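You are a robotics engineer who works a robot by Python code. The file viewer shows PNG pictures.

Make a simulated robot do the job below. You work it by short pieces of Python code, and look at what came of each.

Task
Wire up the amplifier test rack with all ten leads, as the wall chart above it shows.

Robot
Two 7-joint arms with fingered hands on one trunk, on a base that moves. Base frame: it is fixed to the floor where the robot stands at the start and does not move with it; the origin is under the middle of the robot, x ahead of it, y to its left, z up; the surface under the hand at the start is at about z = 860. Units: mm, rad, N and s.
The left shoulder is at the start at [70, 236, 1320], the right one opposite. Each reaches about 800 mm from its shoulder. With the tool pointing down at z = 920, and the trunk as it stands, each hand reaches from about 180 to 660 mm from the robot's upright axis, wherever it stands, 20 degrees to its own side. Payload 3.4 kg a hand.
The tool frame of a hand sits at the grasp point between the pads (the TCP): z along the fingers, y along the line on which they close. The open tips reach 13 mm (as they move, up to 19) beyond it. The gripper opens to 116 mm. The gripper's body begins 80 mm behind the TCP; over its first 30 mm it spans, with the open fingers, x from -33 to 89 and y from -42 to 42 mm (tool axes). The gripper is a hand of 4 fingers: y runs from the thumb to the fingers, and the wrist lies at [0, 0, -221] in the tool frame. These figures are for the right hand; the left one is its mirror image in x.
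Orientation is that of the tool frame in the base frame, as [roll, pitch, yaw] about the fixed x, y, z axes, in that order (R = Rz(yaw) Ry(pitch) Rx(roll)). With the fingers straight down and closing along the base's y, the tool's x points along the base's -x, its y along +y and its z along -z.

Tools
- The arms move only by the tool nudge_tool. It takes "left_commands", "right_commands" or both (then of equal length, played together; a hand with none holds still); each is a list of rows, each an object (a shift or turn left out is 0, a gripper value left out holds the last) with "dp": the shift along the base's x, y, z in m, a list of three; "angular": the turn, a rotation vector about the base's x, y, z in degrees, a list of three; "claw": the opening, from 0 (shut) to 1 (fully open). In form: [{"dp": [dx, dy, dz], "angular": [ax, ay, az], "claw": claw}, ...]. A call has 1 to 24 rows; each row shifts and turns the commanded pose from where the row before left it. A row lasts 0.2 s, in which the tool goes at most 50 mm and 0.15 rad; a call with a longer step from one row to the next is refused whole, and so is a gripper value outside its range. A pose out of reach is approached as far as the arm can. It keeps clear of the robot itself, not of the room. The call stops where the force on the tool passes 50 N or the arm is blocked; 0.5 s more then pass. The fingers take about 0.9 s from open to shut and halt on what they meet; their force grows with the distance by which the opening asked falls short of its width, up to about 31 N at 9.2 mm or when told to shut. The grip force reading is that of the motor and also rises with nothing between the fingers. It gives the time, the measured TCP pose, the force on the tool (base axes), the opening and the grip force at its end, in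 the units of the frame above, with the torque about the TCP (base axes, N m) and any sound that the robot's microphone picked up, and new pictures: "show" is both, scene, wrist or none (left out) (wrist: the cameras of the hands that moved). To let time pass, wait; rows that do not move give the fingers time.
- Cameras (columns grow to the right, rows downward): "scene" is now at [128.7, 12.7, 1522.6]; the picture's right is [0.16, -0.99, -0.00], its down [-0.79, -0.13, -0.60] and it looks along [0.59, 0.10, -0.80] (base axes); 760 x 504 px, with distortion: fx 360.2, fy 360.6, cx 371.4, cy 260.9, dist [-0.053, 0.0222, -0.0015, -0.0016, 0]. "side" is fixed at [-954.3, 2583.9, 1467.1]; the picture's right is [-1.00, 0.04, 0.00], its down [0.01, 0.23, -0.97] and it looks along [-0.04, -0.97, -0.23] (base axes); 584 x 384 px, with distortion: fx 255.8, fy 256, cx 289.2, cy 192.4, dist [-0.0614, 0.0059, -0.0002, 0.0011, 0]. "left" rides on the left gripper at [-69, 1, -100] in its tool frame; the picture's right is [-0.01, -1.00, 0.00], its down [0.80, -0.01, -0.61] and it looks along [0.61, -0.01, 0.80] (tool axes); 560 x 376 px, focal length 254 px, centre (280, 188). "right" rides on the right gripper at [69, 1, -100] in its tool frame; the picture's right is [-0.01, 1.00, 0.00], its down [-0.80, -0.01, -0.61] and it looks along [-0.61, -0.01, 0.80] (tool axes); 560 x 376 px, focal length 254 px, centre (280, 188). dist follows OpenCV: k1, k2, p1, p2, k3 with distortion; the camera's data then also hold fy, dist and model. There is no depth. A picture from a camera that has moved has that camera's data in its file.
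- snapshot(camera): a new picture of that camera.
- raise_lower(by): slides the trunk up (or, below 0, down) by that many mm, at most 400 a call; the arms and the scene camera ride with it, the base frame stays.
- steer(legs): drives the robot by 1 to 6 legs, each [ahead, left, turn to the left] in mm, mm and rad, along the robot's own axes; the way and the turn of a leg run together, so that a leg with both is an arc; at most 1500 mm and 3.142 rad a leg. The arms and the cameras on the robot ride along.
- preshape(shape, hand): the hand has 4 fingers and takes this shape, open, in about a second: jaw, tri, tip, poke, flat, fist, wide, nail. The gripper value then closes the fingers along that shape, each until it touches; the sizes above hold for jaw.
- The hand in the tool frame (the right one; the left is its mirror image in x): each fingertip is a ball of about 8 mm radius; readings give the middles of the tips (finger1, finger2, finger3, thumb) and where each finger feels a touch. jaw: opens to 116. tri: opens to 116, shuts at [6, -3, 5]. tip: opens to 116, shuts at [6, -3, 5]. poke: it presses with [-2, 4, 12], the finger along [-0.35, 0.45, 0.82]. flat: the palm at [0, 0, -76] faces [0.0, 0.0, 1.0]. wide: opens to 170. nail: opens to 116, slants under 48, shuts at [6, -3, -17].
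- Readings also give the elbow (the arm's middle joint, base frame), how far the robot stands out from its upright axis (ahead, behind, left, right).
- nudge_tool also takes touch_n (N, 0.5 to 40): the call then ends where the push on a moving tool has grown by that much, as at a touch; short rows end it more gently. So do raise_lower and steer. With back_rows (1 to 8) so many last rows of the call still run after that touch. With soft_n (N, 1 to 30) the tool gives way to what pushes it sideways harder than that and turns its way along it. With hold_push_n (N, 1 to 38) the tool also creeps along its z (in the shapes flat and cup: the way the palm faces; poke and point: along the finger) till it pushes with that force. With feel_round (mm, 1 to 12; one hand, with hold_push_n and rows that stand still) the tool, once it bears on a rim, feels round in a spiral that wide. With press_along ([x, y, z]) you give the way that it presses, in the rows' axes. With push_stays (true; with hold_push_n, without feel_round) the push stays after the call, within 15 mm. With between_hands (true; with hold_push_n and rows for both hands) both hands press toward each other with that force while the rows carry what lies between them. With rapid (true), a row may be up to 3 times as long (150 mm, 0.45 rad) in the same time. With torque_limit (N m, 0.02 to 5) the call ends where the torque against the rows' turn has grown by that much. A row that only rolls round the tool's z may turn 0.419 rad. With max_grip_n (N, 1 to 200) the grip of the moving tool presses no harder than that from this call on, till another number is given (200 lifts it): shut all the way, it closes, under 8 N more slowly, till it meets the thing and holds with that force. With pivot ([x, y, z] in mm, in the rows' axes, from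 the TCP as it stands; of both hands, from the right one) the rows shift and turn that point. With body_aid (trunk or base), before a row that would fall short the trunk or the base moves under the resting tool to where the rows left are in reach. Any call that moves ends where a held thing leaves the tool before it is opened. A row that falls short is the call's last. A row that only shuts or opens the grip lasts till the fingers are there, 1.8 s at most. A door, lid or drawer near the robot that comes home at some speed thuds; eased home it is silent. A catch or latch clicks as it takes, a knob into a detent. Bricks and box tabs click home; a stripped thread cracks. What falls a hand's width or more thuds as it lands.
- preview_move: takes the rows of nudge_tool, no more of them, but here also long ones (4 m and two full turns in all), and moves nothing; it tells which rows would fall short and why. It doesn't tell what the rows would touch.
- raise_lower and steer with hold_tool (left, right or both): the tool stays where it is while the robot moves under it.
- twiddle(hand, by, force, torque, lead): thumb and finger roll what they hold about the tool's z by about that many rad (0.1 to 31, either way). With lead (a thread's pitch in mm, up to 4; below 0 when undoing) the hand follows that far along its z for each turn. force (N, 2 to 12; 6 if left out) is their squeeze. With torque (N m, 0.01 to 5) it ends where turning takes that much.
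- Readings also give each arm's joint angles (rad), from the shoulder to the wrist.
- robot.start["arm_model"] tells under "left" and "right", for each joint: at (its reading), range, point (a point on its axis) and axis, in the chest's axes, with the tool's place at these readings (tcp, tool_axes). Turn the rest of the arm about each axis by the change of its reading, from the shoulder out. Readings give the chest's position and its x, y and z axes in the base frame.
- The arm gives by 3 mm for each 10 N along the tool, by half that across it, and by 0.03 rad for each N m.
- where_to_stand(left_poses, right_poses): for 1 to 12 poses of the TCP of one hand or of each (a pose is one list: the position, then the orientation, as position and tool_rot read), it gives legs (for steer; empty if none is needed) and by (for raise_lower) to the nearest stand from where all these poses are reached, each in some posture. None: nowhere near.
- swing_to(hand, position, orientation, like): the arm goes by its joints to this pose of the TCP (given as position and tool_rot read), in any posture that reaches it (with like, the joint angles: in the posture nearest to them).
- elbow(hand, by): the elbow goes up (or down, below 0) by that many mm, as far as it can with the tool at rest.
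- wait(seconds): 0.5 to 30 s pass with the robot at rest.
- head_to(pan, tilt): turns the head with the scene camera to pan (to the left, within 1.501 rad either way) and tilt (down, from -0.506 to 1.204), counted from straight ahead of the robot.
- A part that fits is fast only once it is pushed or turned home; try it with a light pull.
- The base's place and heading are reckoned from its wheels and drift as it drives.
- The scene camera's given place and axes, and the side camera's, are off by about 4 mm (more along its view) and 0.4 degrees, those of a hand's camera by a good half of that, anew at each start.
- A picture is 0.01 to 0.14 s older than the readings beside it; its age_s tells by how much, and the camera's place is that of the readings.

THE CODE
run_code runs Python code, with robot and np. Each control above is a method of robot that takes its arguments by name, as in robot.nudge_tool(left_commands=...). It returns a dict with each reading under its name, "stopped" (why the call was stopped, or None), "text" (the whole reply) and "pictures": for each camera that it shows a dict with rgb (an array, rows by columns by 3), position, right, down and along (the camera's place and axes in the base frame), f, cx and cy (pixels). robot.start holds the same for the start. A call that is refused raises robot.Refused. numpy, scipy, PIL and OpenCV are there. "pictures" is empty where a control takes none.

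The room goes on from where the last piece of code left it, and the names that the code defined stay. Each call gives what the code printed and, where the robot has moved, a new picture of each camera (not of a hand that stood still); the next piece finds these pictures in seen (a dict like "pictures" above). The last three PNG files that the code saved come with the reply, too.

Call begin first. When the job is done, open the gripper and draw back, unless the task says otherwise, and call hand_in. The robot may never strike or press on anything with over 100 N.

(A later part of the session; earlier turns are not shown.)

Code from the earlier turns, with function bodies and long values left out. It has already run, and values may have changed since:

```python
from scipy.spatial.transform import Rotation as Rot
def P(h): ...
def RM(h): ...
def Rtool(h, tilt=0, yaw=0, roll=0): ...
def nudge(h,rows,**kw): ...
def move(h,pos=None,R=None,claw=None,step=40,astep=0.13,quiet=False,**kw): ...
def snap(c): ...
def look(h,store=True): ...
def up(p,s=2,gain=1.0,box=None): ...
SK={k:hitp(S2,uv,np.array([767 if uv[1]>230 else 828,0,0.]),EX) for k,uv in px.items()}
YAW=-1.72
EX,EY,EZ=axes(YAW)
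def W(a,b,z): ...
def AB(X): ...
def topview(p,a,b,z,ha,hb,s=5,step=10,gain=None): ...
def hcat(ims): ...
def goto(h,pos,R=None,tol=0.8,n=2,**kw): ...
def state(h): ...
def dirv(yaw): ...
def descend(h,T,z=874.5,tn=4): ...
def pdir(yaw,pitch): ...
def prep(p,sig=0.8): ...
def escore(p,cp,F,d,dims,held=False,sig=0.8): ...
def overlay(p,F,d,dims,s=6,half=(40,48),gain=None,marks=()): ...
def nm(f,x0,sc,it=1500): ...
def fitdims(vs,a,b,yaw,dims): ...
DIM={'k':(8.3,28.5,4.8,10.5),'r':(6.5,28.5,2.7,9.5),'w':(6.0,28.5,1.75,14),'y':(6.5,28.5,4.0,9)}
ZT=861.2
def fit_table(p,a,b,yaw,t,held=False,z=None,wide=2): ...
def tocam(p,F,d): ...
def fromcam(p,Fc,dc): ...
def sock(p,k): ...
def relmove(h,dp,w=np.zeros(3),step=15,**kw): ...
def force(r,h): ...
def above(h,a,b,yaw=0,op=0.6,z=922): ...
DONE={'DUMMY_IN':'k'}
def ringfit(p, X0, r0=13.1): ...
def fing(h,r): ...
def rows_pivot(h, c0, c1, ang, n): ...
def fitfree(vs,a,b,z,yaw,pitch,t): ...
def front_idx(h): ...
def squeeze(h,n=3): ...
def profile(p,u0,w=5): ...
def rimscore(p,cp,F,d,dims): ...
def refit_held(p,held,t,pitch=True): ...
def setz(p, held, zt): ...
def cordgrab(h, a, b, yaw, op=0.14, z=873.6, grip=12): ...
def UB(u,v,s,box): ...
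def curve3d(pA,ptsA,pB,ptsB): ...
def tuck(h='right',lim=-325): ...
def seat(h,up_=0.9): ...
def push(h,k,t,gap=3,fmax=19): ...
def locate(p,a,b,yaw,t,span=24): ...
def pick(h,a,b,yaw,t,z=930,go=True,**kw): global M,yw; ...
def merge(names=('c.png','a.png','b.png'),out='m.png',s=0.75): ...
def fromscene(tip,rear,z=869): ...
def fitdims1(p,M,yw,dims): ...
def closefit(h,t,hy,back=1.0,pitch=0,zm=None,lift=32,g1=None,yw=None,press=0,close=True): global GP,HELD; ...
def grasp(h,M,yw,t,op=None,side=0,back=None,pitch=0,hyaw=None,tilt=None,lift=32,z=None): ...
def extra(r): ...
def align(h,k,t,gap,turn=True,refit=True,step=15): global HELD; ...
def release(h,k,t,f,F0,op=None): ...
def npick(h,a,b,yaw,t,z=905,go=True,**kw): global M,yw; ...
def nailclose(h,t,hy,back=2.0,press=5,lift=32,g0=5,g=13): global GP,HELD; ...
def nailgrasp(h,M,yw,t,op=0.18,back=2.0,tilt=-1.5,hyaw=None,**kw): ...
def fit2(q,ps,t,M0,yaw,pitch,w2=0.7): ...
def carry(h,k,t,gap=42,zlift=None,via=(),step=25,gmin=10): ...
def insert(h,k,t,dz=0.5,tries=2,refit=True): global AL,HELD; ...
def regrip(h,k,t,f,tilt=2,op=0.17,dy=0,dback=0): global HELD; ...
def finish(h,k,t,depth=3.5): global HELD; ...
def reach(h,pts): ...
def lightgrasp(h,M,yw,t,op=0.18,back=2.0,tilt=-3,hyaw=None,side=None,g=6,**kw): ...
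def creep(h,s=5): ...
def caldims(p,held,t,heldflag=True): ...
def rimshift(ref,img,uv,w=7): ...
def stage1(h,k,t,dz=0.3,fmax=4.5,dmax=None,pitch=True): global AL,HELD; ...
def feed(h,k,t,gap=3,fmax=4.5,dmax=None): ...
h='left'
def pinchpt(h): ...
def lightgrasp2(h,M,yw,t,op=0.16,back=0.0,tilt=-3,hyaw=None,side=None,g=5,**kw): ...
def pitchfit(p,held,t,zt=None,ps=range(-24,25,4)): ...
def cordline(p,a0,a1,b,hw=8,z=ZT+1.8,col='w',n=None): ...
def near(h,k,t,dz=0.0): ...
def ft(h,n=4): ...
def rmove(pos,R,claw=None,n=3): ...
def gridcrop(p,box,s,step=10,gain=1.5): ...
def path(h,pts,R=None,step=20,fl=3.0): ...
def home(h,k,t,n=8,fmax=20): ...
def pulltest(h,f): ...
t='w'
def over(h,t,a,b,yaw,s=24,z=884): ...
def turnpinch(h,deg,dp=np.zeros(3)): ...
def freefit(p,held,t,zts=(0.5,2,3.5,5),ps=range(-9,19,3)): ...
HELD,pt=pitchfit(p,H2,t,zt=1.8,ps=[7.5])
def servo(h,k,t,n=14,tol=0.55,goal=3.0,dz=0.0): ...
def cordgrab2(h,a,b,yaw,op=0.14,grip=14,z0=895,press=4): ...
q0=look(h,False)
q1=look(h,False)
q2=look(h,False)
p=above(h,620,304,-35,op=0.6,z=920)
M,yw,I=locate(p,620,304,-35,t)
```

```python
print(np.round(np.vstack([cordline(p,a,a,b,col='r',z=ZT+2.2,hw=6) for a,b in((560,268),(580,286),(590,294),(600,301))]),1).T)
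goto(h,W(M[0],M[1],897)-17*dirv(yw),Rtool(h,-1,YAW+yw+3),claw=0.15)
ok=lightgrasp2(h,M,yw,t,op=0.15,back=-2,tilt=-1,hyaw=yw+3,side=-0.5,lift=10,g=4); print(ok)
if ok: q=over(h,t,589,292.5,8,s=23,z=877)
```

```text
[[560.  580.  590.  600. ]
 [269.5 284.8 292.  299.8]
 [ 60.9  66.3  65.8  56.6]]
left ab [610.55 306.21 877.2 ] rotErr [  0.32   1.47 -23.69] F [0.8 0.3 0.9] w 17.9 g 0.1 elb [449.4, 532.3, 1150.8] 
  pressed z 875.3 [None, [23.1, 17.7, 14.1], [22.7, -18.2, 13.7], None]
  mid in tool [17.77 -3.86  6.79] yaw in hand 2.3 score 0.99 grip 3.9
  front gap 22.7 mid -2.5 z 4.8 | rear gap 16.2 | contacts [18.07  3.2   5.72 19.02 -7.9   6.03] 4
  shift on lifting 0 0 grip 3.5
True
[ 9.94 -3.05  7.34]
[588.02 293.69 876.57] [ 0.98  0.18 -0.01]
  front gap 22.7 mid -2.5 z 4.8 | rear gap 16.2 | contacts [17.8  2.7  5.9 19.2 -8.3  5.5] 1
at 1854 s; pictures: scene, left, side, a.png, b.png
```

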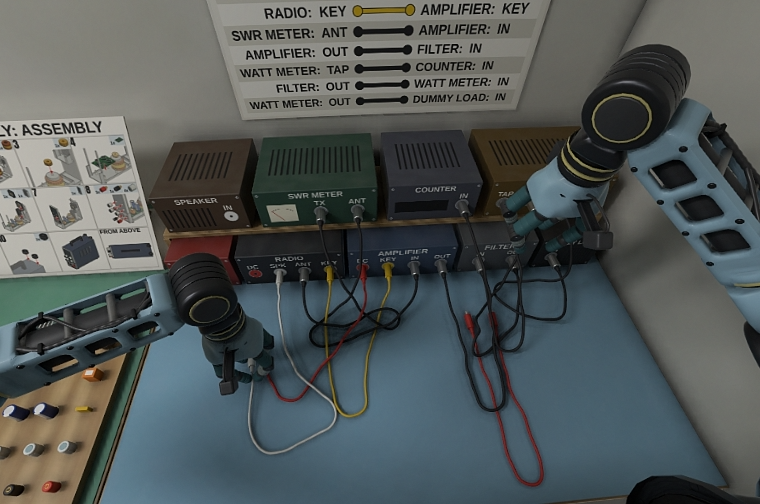

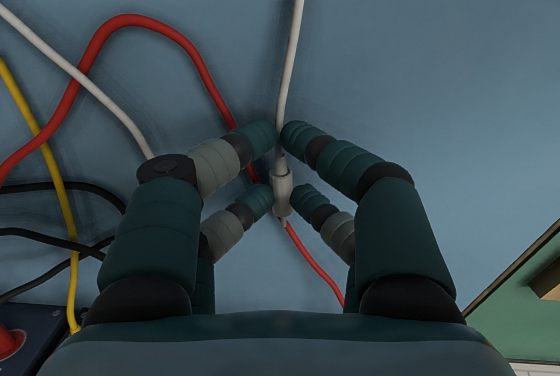

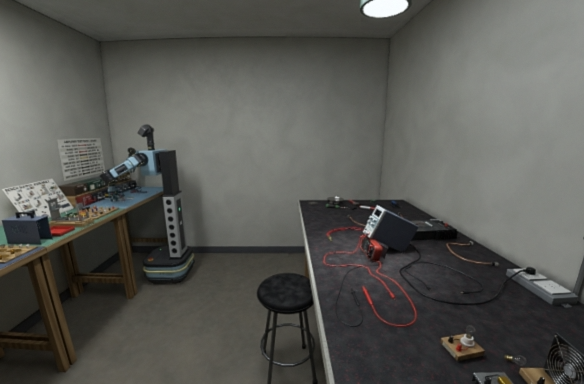

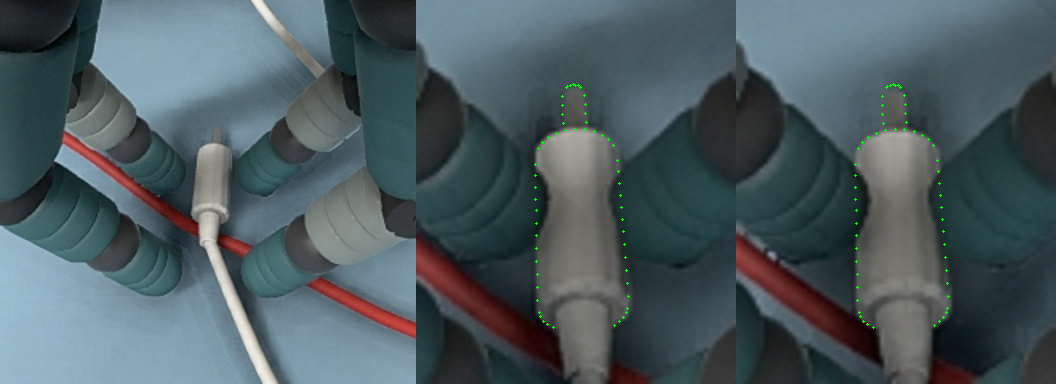

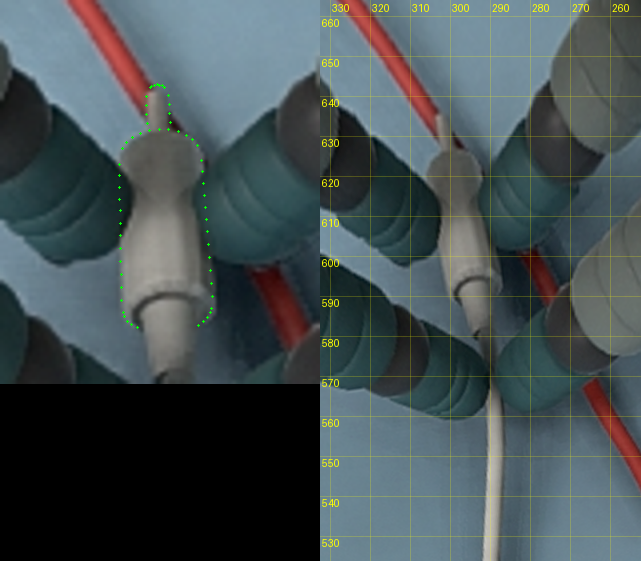

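```python
print(np.round(np.vstack([cordline(q,a,a,b,col='r',z=ZT+2.2,hw=6) for a,b in((550,256),(565,263),(592,276),(598,279))]),1).T)
q=over(h,t,587,272.8,3,s=23,z=876.5)
```

```text
[[550.  565.  592.  598. ]
 [254.6 263.6 275.8 278.7]
 [ 76.3  51.   35.9  28. ]]
[ 8.21 -5.01  6.96]
[589.43 271.5  877.01] [ 0.99  0.1  -0.01]
  front gap 22.7 mid -2.5 z 4.8 | rear gap 16.2 | contacts [18.4  2.8  5.9 18.8 -8.5  6.2] 1
at 1856 s; pictures: scene, left, side, b.png
```

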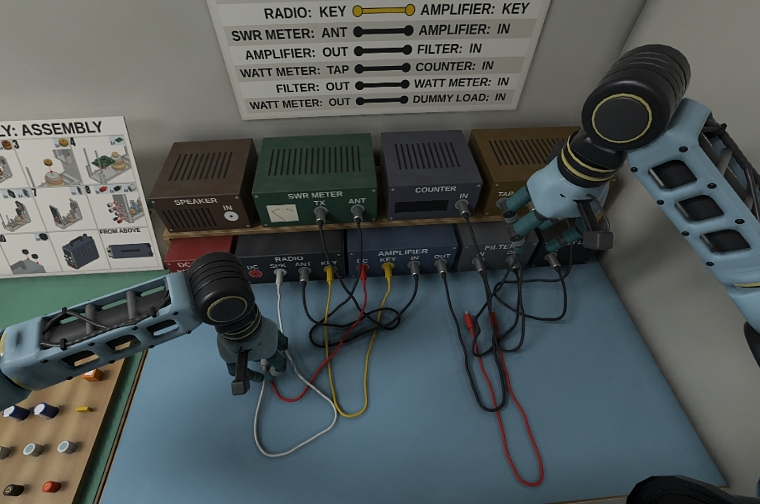

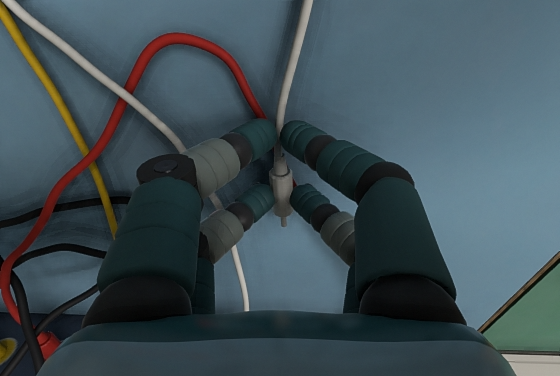

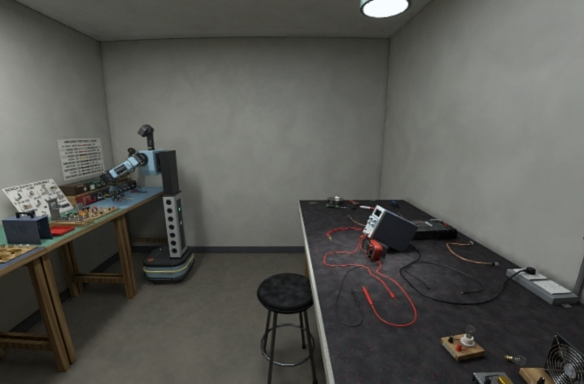

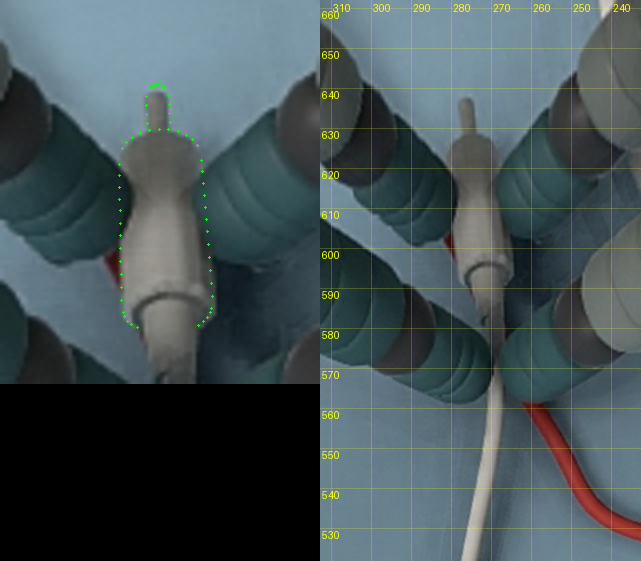

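```python
relmove(h,2.8*EY)
T=P(h).copy(); r=descend(h,T,879,1.5); g0=look(h,False)
nudge(h,[{'claw':0.125},{}]); g1=look(h,False)
T=P(h).copy()-6*dirv(3)+1.0*EY; T[2]=P(h)[2]-1.0; move(h,T,None,step=3,quiet=True); r=descend(h,T,875.2,1.5); g2=look(h,False)
hcat([up(g,4,1.4,(230,120,330,260)) for g in (g0,g1,g2)]).save('a.png')
```

```text
left ab [580.29 270.3  878.5 ] rotErr [0.09 1.95 3.29] F [-0.7  0.   1.8] w 0.1 g 3.9 elb [451.9, 521.5, 1133.7] stopped in row 2 (left hand): the force on the tool changed by as much as was asked; the commanded pose now lies on the row's line, as far along as the tool got
left ab [576.18 270.68 877.3 ] rotErr [0.04 1.89 3.29] F [ 0.  -0.5  1.3] w 14.9 g 0.1 elb [447.4, 524.4, 1134.8]
at 1863 s; pictures: scene, left, side, a.png
```

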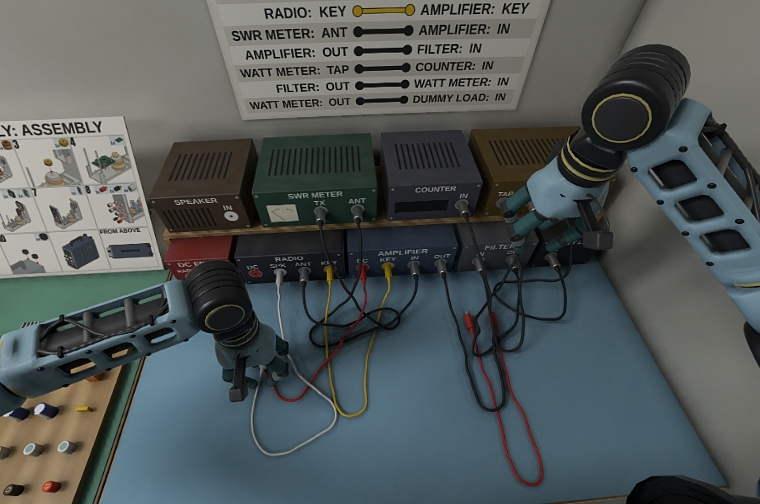

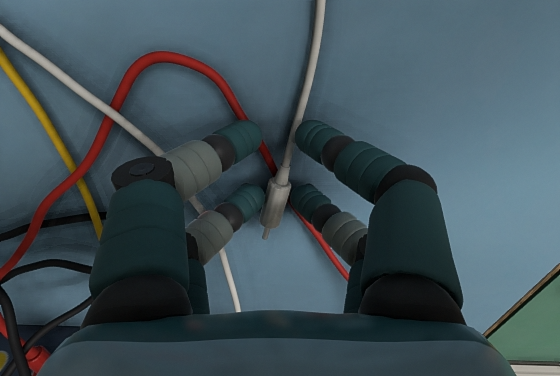

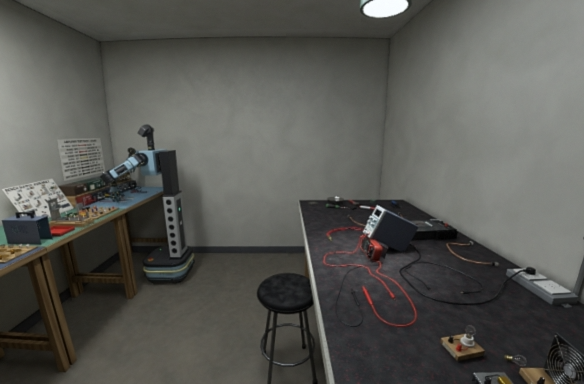

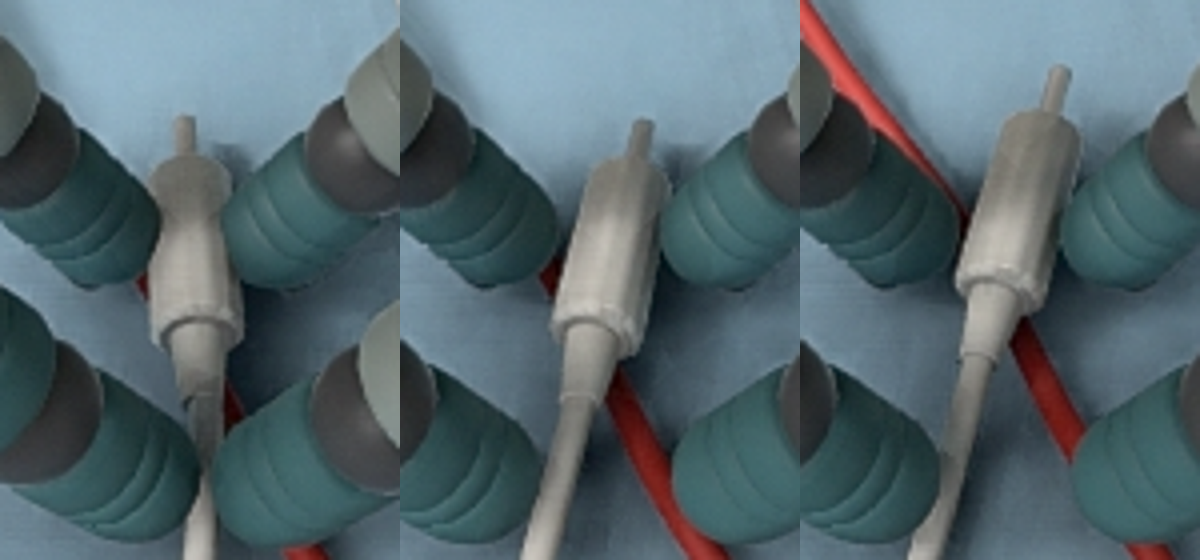

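```python
turnpinch(h,-10,0.8*EZ+0.5*dirv(-8)-1.2*EY)
r=nudge(h,[{'dp':[0,0,-0.0007]}]*8,touch_n=2.0); r=nudge(h,[{},{}]); g3=look(h,False); state(h); print(r.get(h+'_touch'))
if P(h)[2]<875.8:
    ok=closefit(h,t,-7,back=5,pitch=4,zm=ZT+9,lift=24,g1=g3,yw=-9); print(ok); state(h)
    p=look(h,False); H2,tab=freefit(p,HELD,t)
    hcat([overlay(p,*fromcam(p,*H2),DIM[t],8,half=(28,50),gain=1.4),up(p,8,1.4,(252,115,308,215))]).save('b.png')
else: up(g3,4,1.4,(230,120,330,260)).save('a.png')
```

```text
left ab [575.35 271.85 875.2 ] rotErr [ 0.22  2.11 -6.56] F [1.1 1.1 1.1] w 15.1 g 0.0 elb [451.6, 524.2, 1137.0] 
None
  mid in tool [23.16 -2.98  3.97] yaw in hand 4.1 score 0.89 grip 30.9
  front gap 20.7 mid -1.0 z 4.5 | rear gap 8.9 | contacts [17.85  4.8   3.97 19.05 -7.03  4.05] 4
  z by touch 6.0 grip 31.1
  shift on lifting (0, 0)
  refit [ 0.05  0.05 -0.38 -0.01] 1.132 1.136 pitch 3.9
True
left ab [575.26 271.45 900.  ] rotErr [ 0.2   2.05 -6.51] F [-0.2 -0.1 -0.7] w 0.0 g 31.1 elb [452.6, 525.7, 1143.8] 
  zt 0.5 [0.88 0.93 1.01 1.09 1.1  1.01 0.93 0.86 0.83 0.79]
  zt 2 [0.88 0.92 0.98 1.07 1.12 1.07 0.98 0.9  0.86 0.83]
  zt 3.5 [0.88 0.91 0.96 1.04 1.11 1.1  1.03 0.95 0.91 0.86]
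  zt 5 [0.87 0.9  0.94 1.01 1.08 1.11 1.07 1.   0.95 0.92]
  best zt 2 pitch 3 pinch from front 17.0 axis at pinch [19.  -3.   2.1]
at 1879 s; pictures: scene, left, side, a.png, b.png
```

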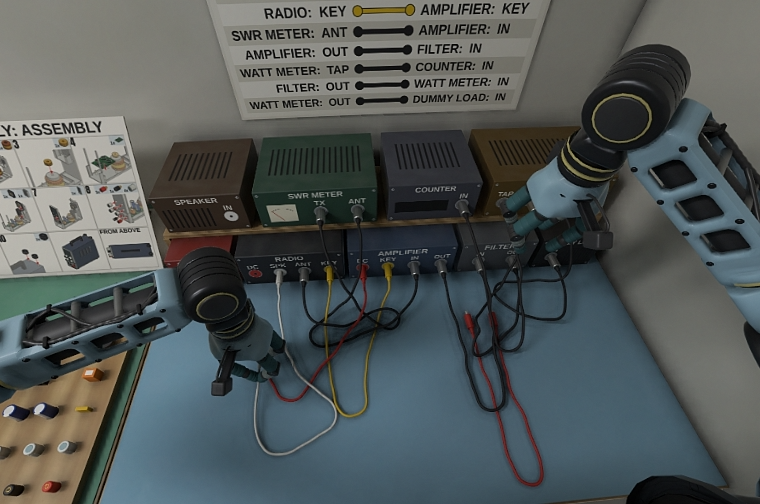

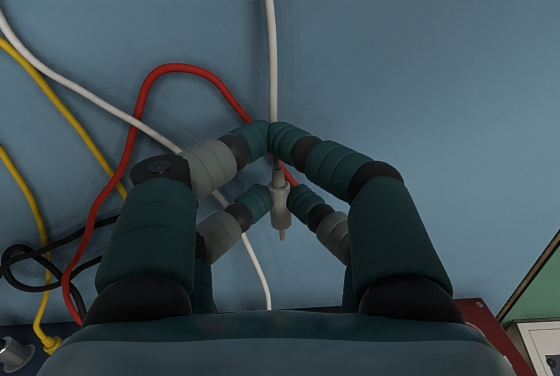

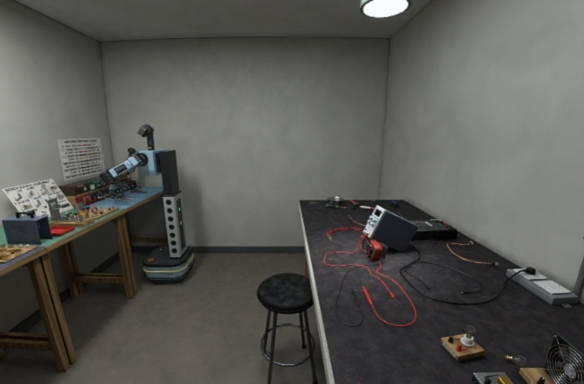

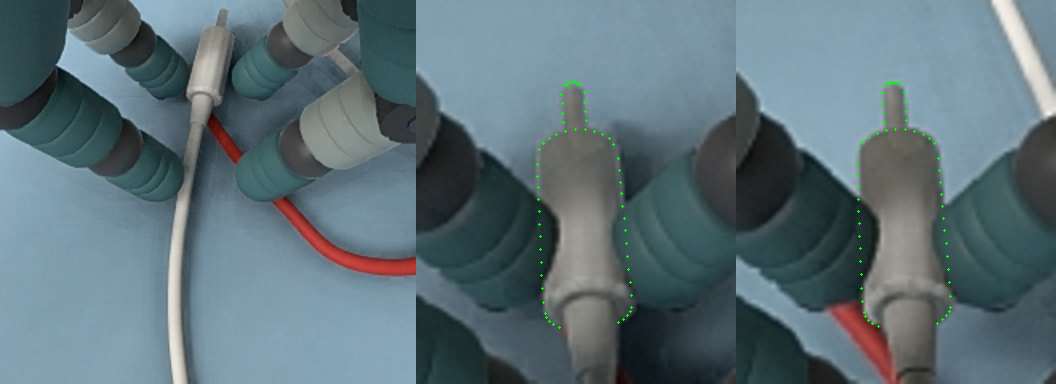

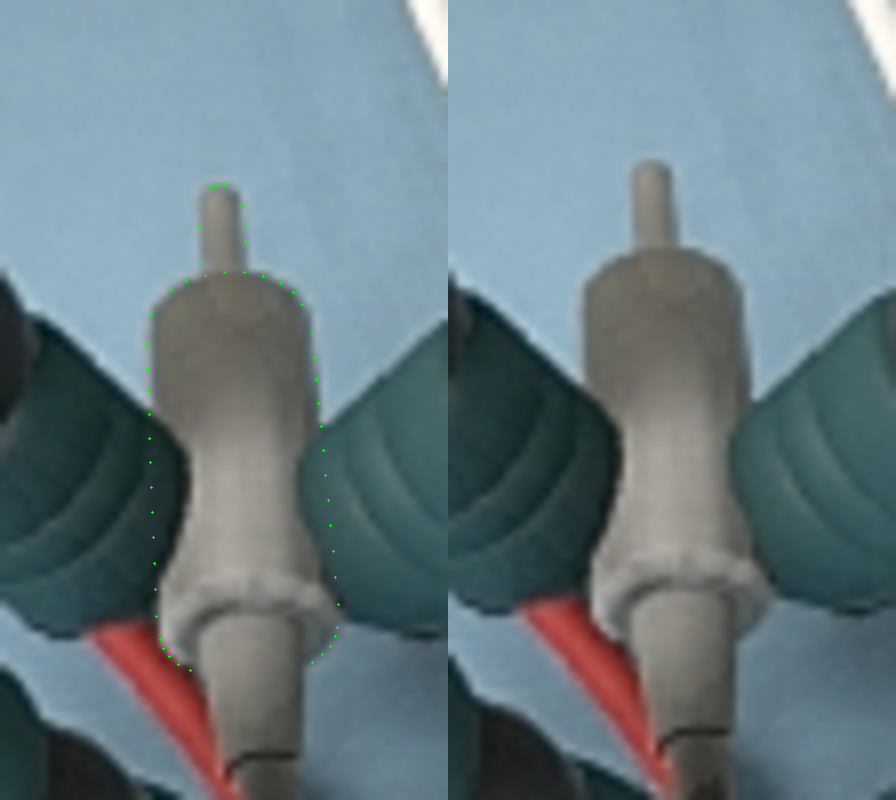

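```python
HELD,pt=pitchfit(p,H2,t,zt=2.8,ps=[4]); k='SPK_IN'
ok=path(h,[(590,300,930),(630,329,975),(680,329,1002)],Rtool(h,-4,YAW-3),step=20)
ok=ok and carry(h,k,t); print(ok)
a1=align(h,k,t,22,refit=False); a2=align(h,k,t,12,refit=False)
q=look(h,False); F,d=fromcam(q,*HELD); rf=ringfit(q,SK[k]); S=rf[0]; print(AB(S),rf[1:],AB(F+DIM[t][3]*d-S))
overlay(q,F,d,DIM[t],8,half=(40,65),marks=[S],gain=1.3).save('a.png'); state(h)
```

```text
pitch scores 4:1.119
left ab [ 680.7   329.28 1002.5 ] rotErr [ 0.67  4.09 -3.2 ] F [0.1 0.3 0.3] w 0.0 g 31.3 elb [486.5, 515.7, 1185.8] 
left ab [ 734.1   330.25 1001.  ] rotErr [ 0.12  3.67 -3.12] F [-0.7 -0.5 -0.8] w 0.0 g 31.2 elb [507.9, 487.4, 1189.8] 
  shift on the way 0 0
True
  align [-41.7   2.3  -0.9] [-0.7  1.4]  [ 0.3 -0.2]
  align [-23.4  -0.9   1.5] [ 0.2 -1. ]  [-0.3 -0.2]
[827.03 328.99 995.9 ] (np.float64(12.8868185858178), np.float64(0.1821964230741039)) [-11.98  -0.54  -0.55]
left ab [ 765.78  327.98 1000.4 ] rotErr [ 0.13  3.72 -3.58] F [ 0.3  0.6 -0.7] w 0.0 g 30.9 elb [524.6, 461.9, 1196.1]
at 1889 s; pictures: scene, left, side, a.png
```

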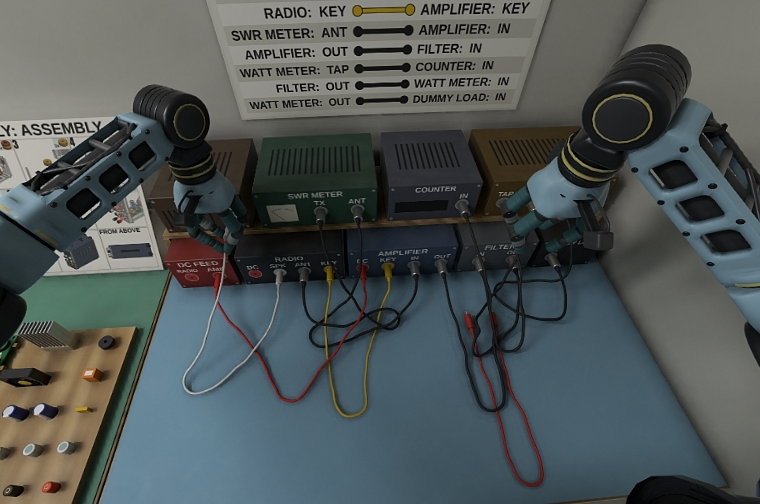

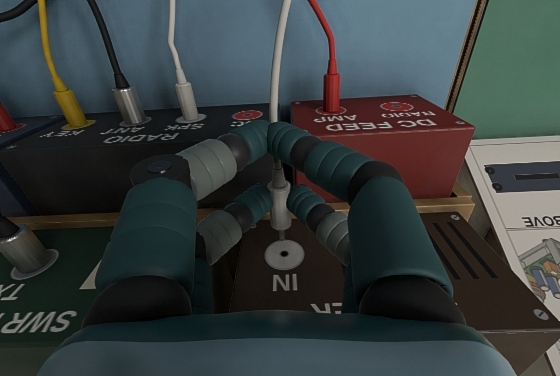

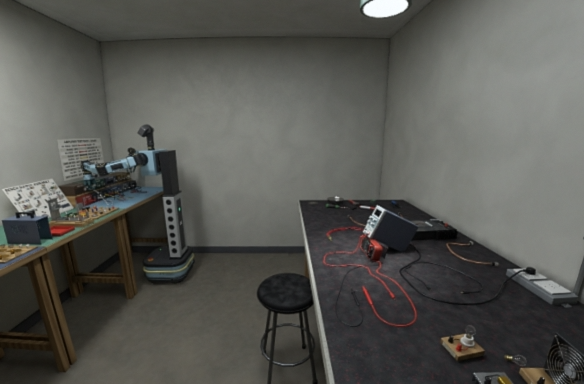

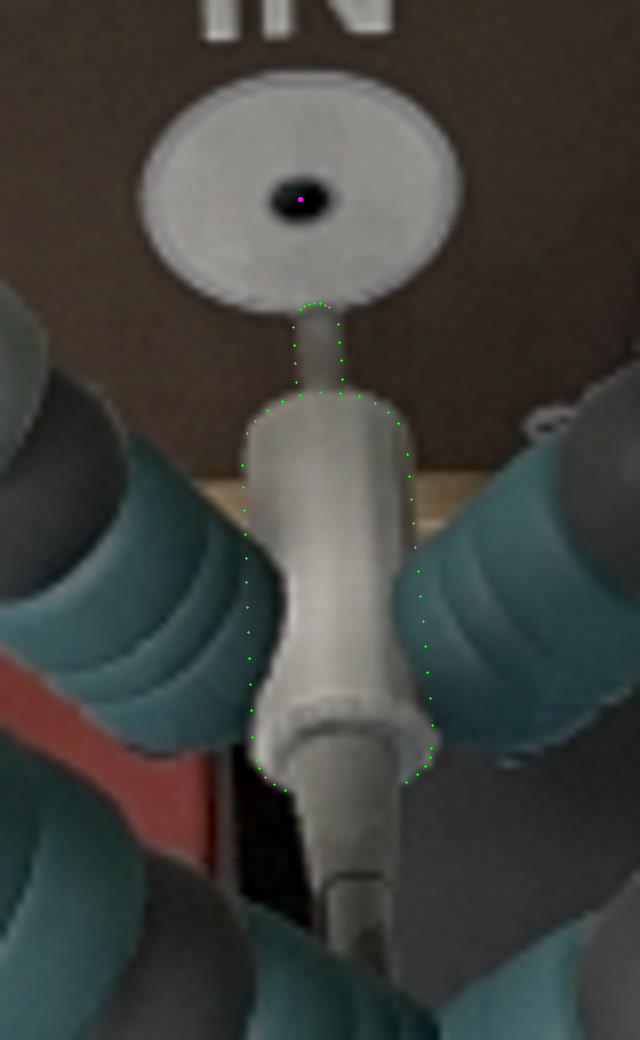

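```python
align(h,k,t,4,turn=False,refit=False)
res,q,S=servo(h,k,t,n=10); print(res)
hcat([overlay(q,*fromcam(q,*HELD),DIM[t],8,half=(36,45),gain=1.4,marks=[S]),up(q,10,1.4,(246,110,306,180))]).save('b.png'); state(h)
```

```text
align [-12.1  -0.4  -0.5] [ 0.1 -0.7]  [0. 0.]
  servo [-3.2 -0.1 -1. ] [-0.3  0.1  0.3]
  servo [-3.2  0.1  0.2] [-0.  -0.2 -0.4]
  servo [-0.8 -0.4  0.5] [-0.2  0.2 -0.5]
  servo [1.  0.3 0.6] [-0.2  0.   0.5]
  servo [1.  0.3 0.6] [-0.2  0.1  0. ]
  servo [1.2 0.2 0.1] [-0.5  0.3  0.2]
  servo [ 2.4  0.  -0.6] [-1.7  0.7  0.7]
  servo [ 2.9 -0.2 -0.4] [-3.4  1.3  0.3]
  servo [ 2.9 -0.3  1. ] [-4.2  1.5  0.6]
  servo [ 6.5 -0.3 -1.3] [-3.6  1.   1. ]
in
left ab [ 781.4   327.54 1001.2 ] rotErr [ 0.19  3.78 -3.52] F [-3.7  0.8  0.9] w 0.0 g 30.9 elb [534.0, 441.5, 1197.8]
at 1903 s; pictures: scene, left, side, b.png
```

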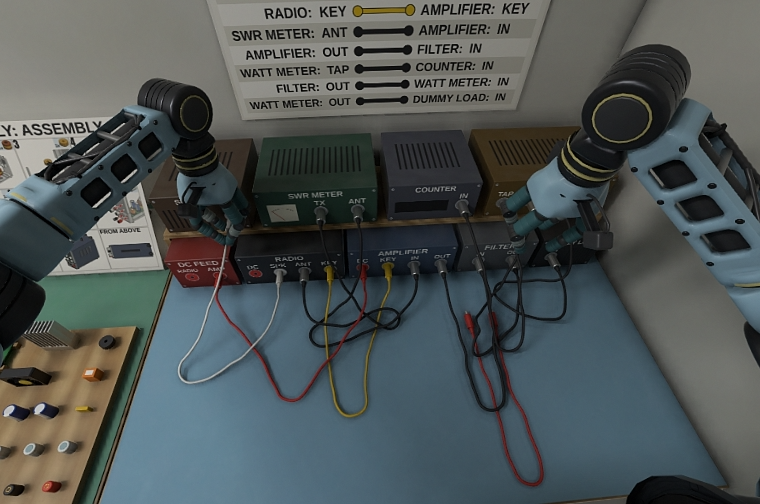

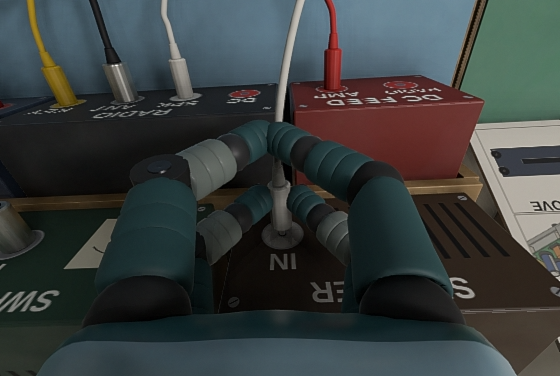

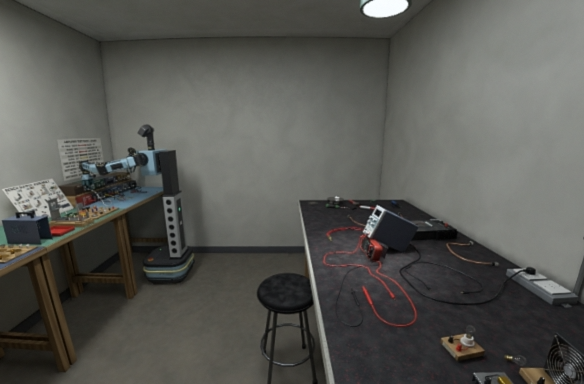

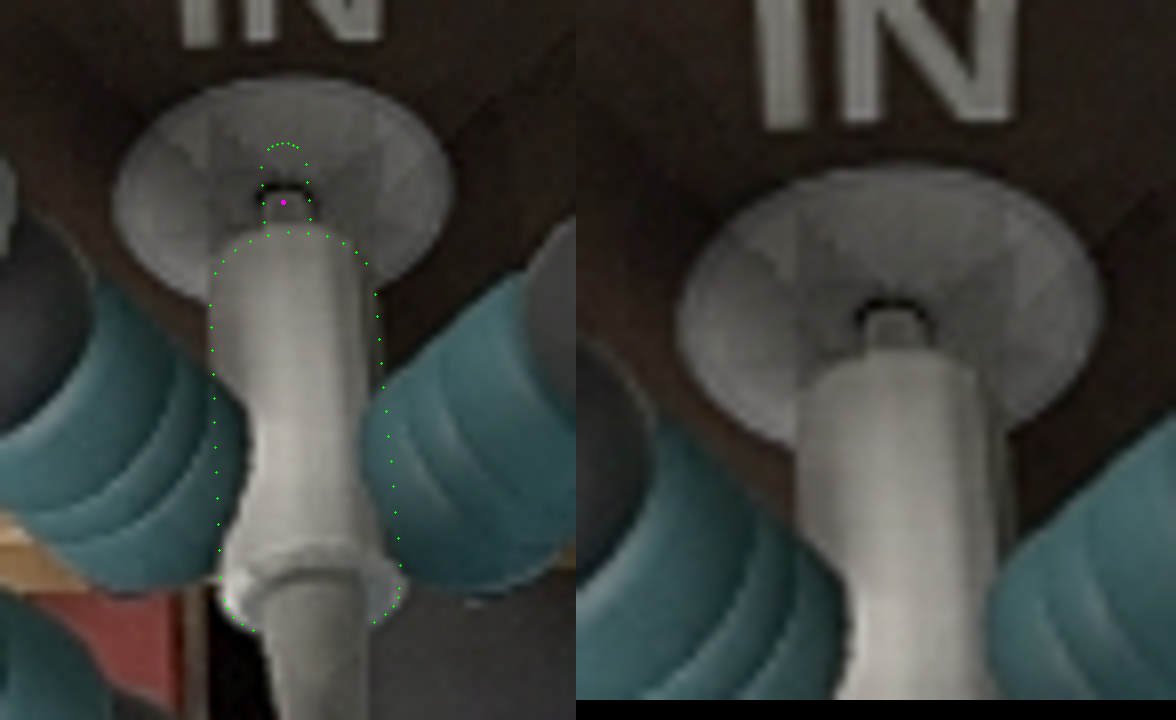

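```python
relmove(h,0.4*EY+0.4*EZ)
sn,f=home(h,k,t,n=13,fmax=18); q1=look(h,False); print(sn,f)
if sn:
    ok=pulltest(h,f); r=nudge(h,[{'claw':0.2},{},{}]); q2=look(h,False); print(force(r,h)); DONE[k]=t
else: q2=q1
hcat([up(x,6,1.6,(235,110,325,215)) for x in(q1,q2)]).save('b.png')
```

```text
[ 783.   327.8 1001.4] [-4.   1.2  0.2] [ 0.03 -0.01  0.08]
   [ 783.2  327.4 1002.1] [-5.9  0.3  0.9] [0.   0.   0.07]
   [ 785.7  328.2 1001. ] [-7.5  0.7  1. ] [0.05 0.02 0.05]
   [ 786.2  328.1 1001.5] [-9.1  1.2  0. ] [-0.01  0.06  0.06]
   [ 785.9  327.7 1001.9] [-10.6   1.7   0.9] [0.04 0.02 0.08]
   [ 788.2  327.  1000.9] [-9.9  1.3  1.6] [0.04 0.02 0.05]
  >> heard: snap
   [ 789.5  329.3 1001.4] [-9.3  0.9  1.2] [0.01 0.01 0.03]
   [ 790.   329.2 1001.5] [-11.1   1.3   1.2] [0.03 0.02 0.03]
   [ 790.   329.  1002.2] [-14.    0.8   1.2] [0.   0.08 0.03]
True 14.008677316663498
  pull test [-3.8  1.1  3.4] moved -1.0
[-1.22  0.31 -0.08]
at 1916 s; pictures: scene, left, side, b.png
```

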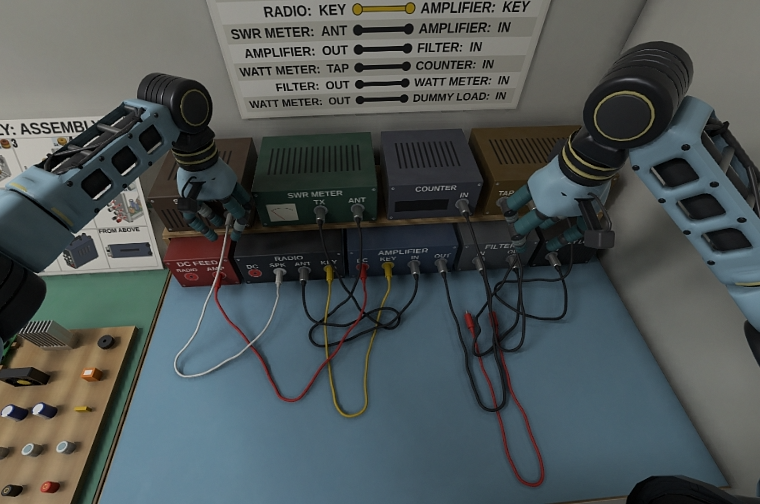

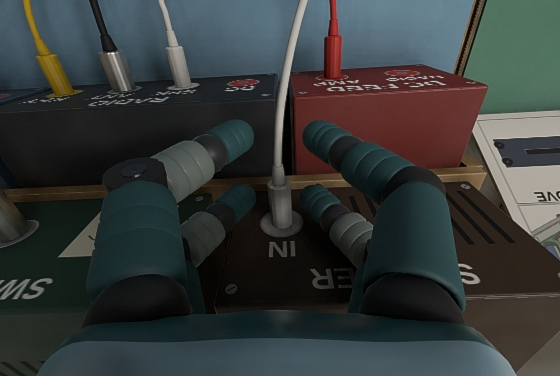

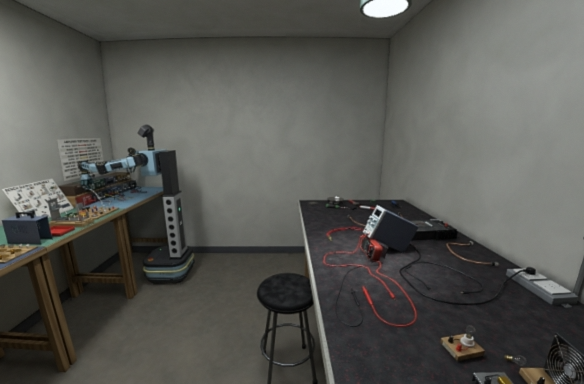

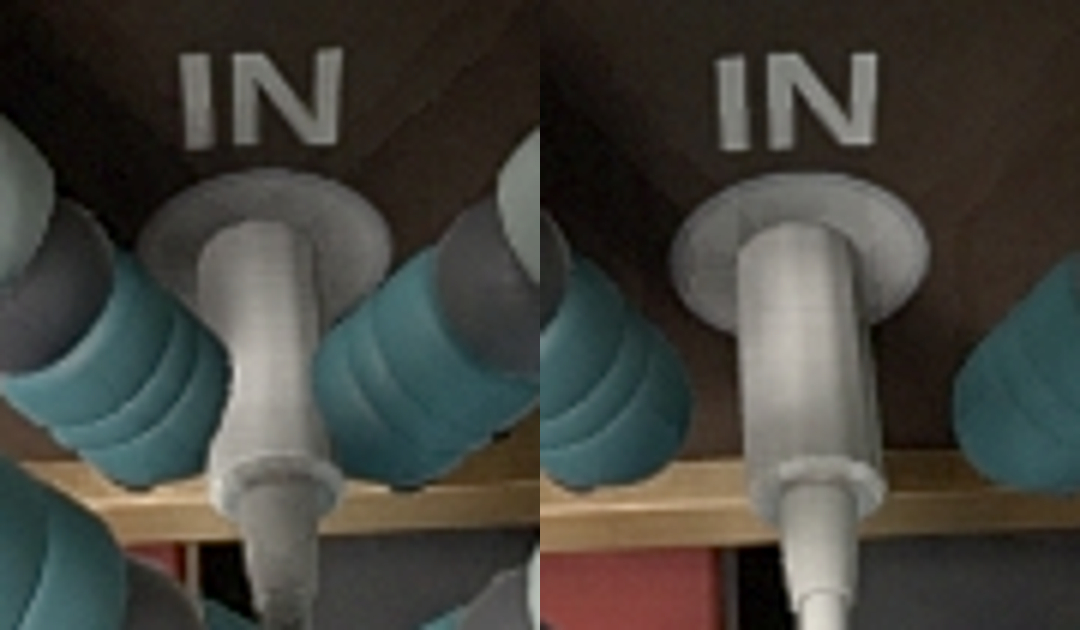

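```python
relmove(h,-5*EX); relmove(h,42*EZ-8*EX,step=10); relmove(h,-40*EX+15*EZ)
path(h,[(620,370,1070)],Rtool(h,0,YAW),step=30)
h='right'; t='r'
rmove(W(600,-110,1060),Rtool(h,0,YAW),claw=0.7); pA=look(h,False)
rmove(W(520,-110,1000),Rtool(h,0,YAW)); pB=look(h,False)
ps=snap('scene')
hcat([topview(pA,620,-130,865,120,110,3.5),topview(pB,530,-120,865,140,90,3.5)]).save('a.png'); gridcrop(ps,(420,190,620,500),3,20,1.4).save('b.png')
```

```text
left ab [ 622.02  368.57 1068.5 ] rotErr [0.1  0.34 0.2 ] F [0.7 0.2 0.6] w 23.1 g 0.1 elb [428.9, 571.7, 1224.3] 
  >> right hand out of reach, approached as far as the arm can: row 1
  >> right hand out of reach, approached as far as the arm can: row 1
right ab [ 599.69 -109.79 1059.3 ] rotErr [-0.16 -0.22 -0.12] F [-0.3  0.4 -0.5] w 80.9 g 0.1 elb [425.3, -351.9, 1157.2] 
  >> the right forearm leant on something, up to 11 N
  >> right hand out of reach, approached as far as the arm can: row 1
  >> right hand out of reach, approached as far as the arm can: row 1
ELBOW
right ab [ 520.82 -108.42 1000.9 ] rotErr [-0.08  0.35  0.16] F [-0.3 -0.3  0.1] w 80.9 g 0.1 elb [362.2, -384.8, 1189.6]
at 1926 s; pictures: scene, right, left, side, a.png, b.png
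```

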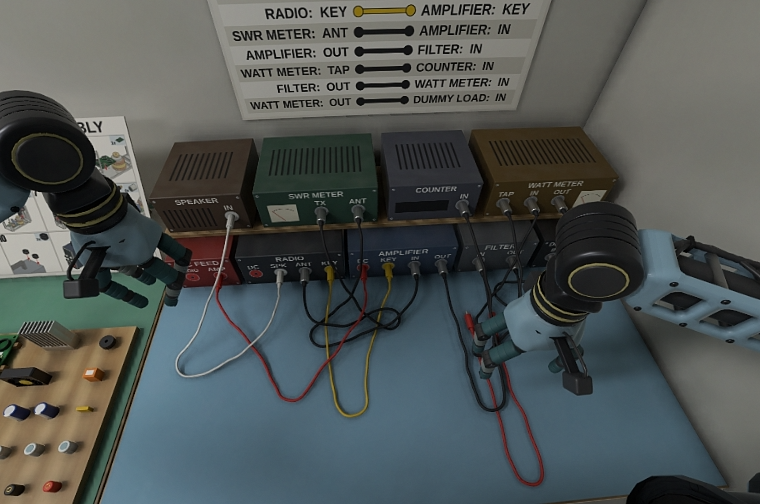

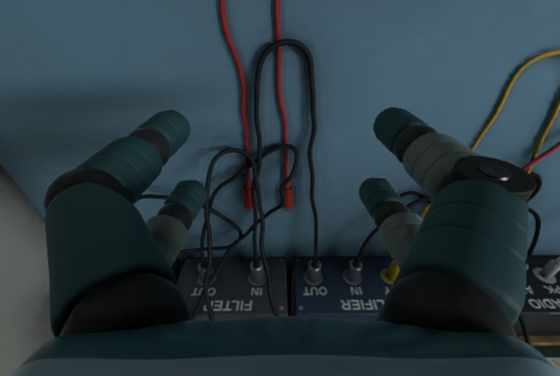

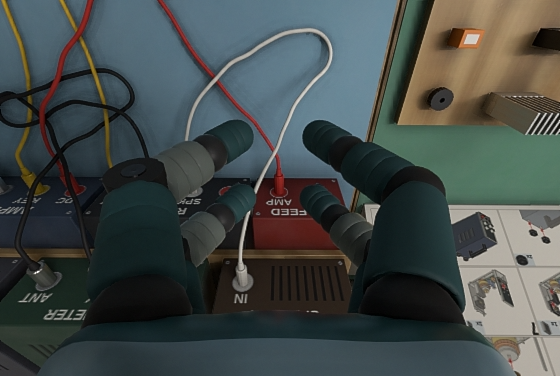

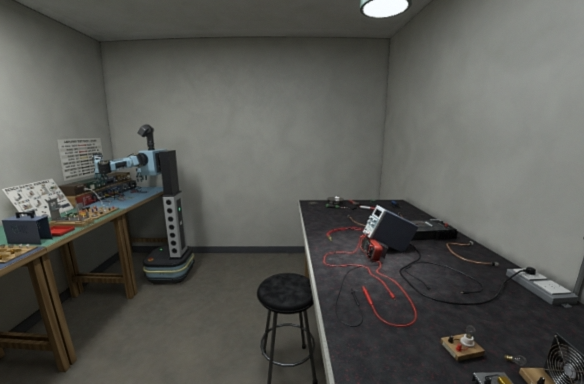

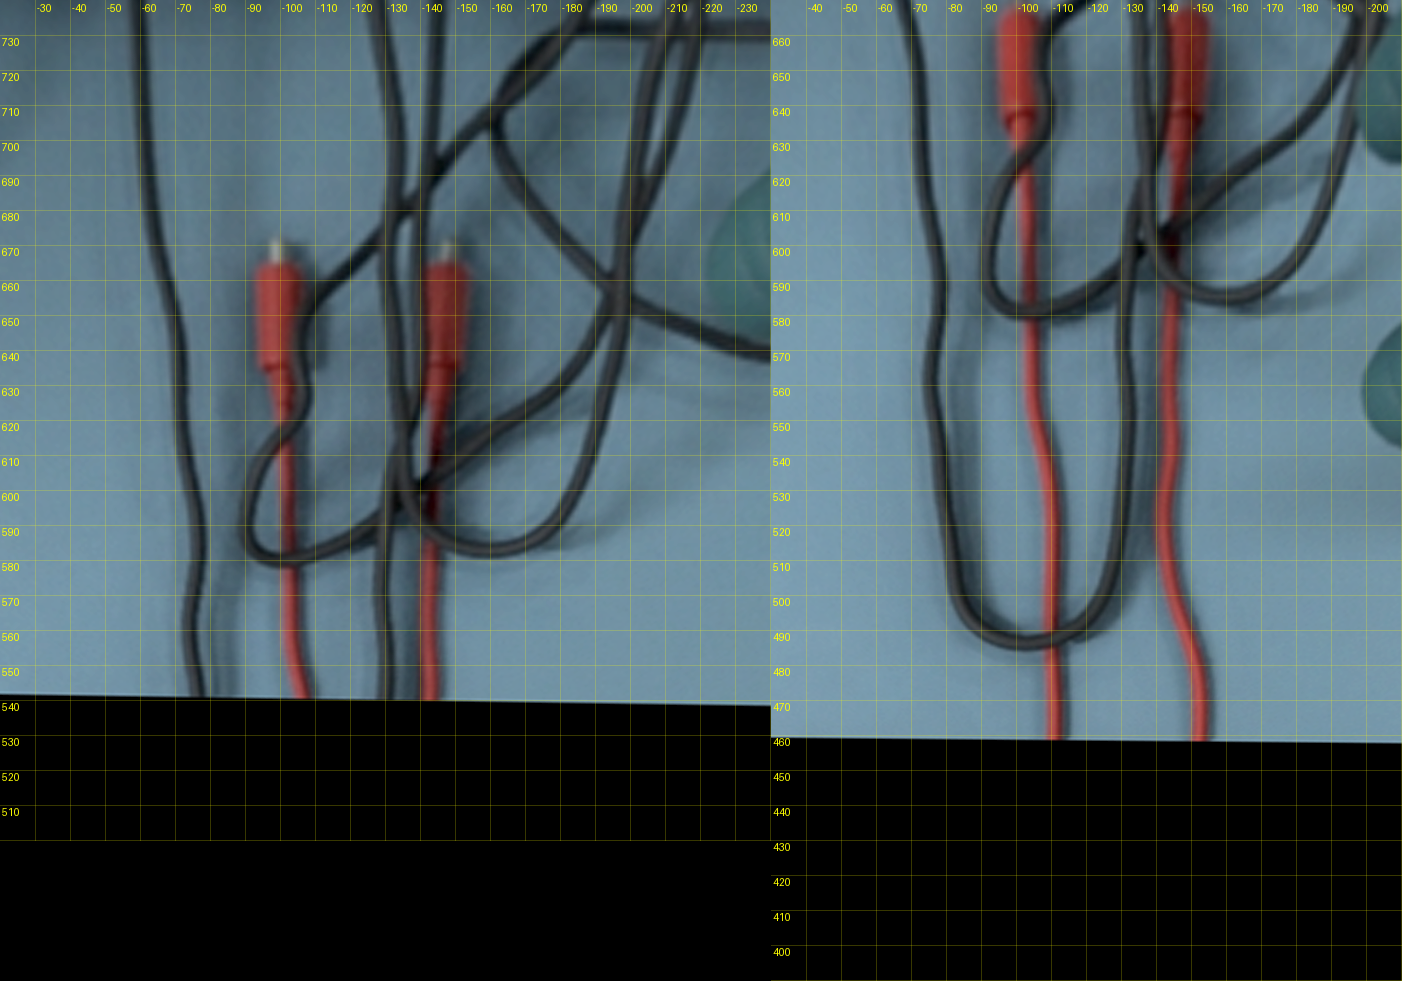

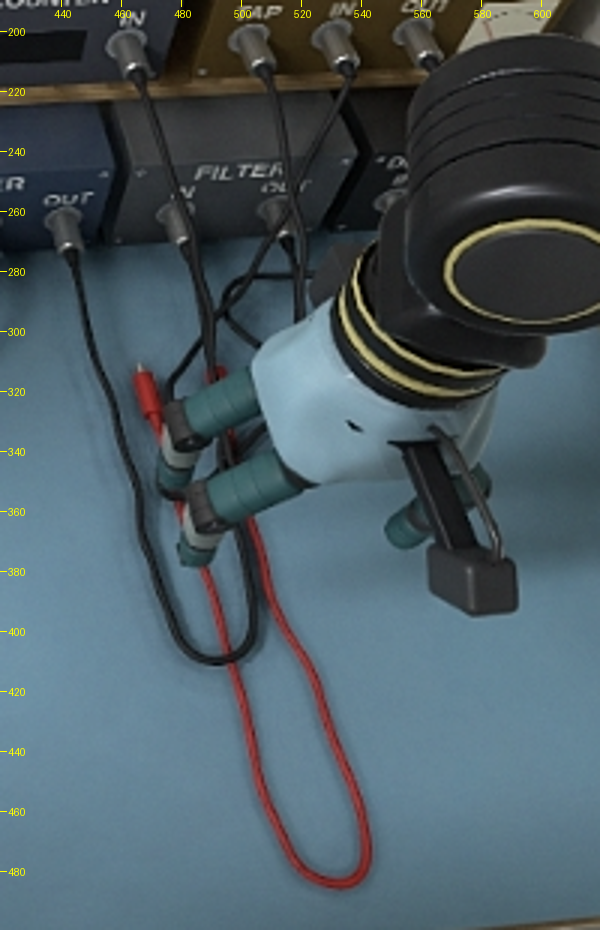

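```python
r=move(h,W(570,-40,1020),None,step=20); print([l for l in r['text'].split('\n') if 'lean' in l]); tuck(lim=-330); state(h)
def pose(hh,a,b,z,yaw=0,tilt=0): return list(W(a,b,z))+list(Rot.from_matrix(Rtool(hh,tilt,YAW+yaw)).as_euler('xyz'))
print(robot.where_to_stand(left_poses=[pose('left',450,-110,875),pose('left',450,-110,950),pose('left',330,-60,930)])['text'])
print(robot.where_to_stand(left_poses=[pose('left',450,-110,875,-180),pose('left',450,-110,950,-180),pose('left',330,-60,930,-180)])['text'])
print(robot.where_to_stand(left_poses=[pose('left',400,-130,875,-90),pose('left',400,-130,950,-90)])['text'])
```

```text
right p [ 566.   -58.3 1022. ] F [ 0.4 -0.2  0.3] w 80.9 g 0.1 stop None
[]
right ab [ 568.66  -41.28 1019.6 ] rotErr [0.1  0.46 0.16] F [0.4 0.  0. ] w 80.9 g 0.1 elb [445.4, -314.3, 1125.6] 
legs: [[0.0, -150.0, 0.0]]
by: 100.0
legs: [[0.0, -150.0, 0.0]]
by: 100.0
legs: [[0.0, -150.0, 0.0]]
by: 0.0
at 1929 s; pictures: scene, right, side
```

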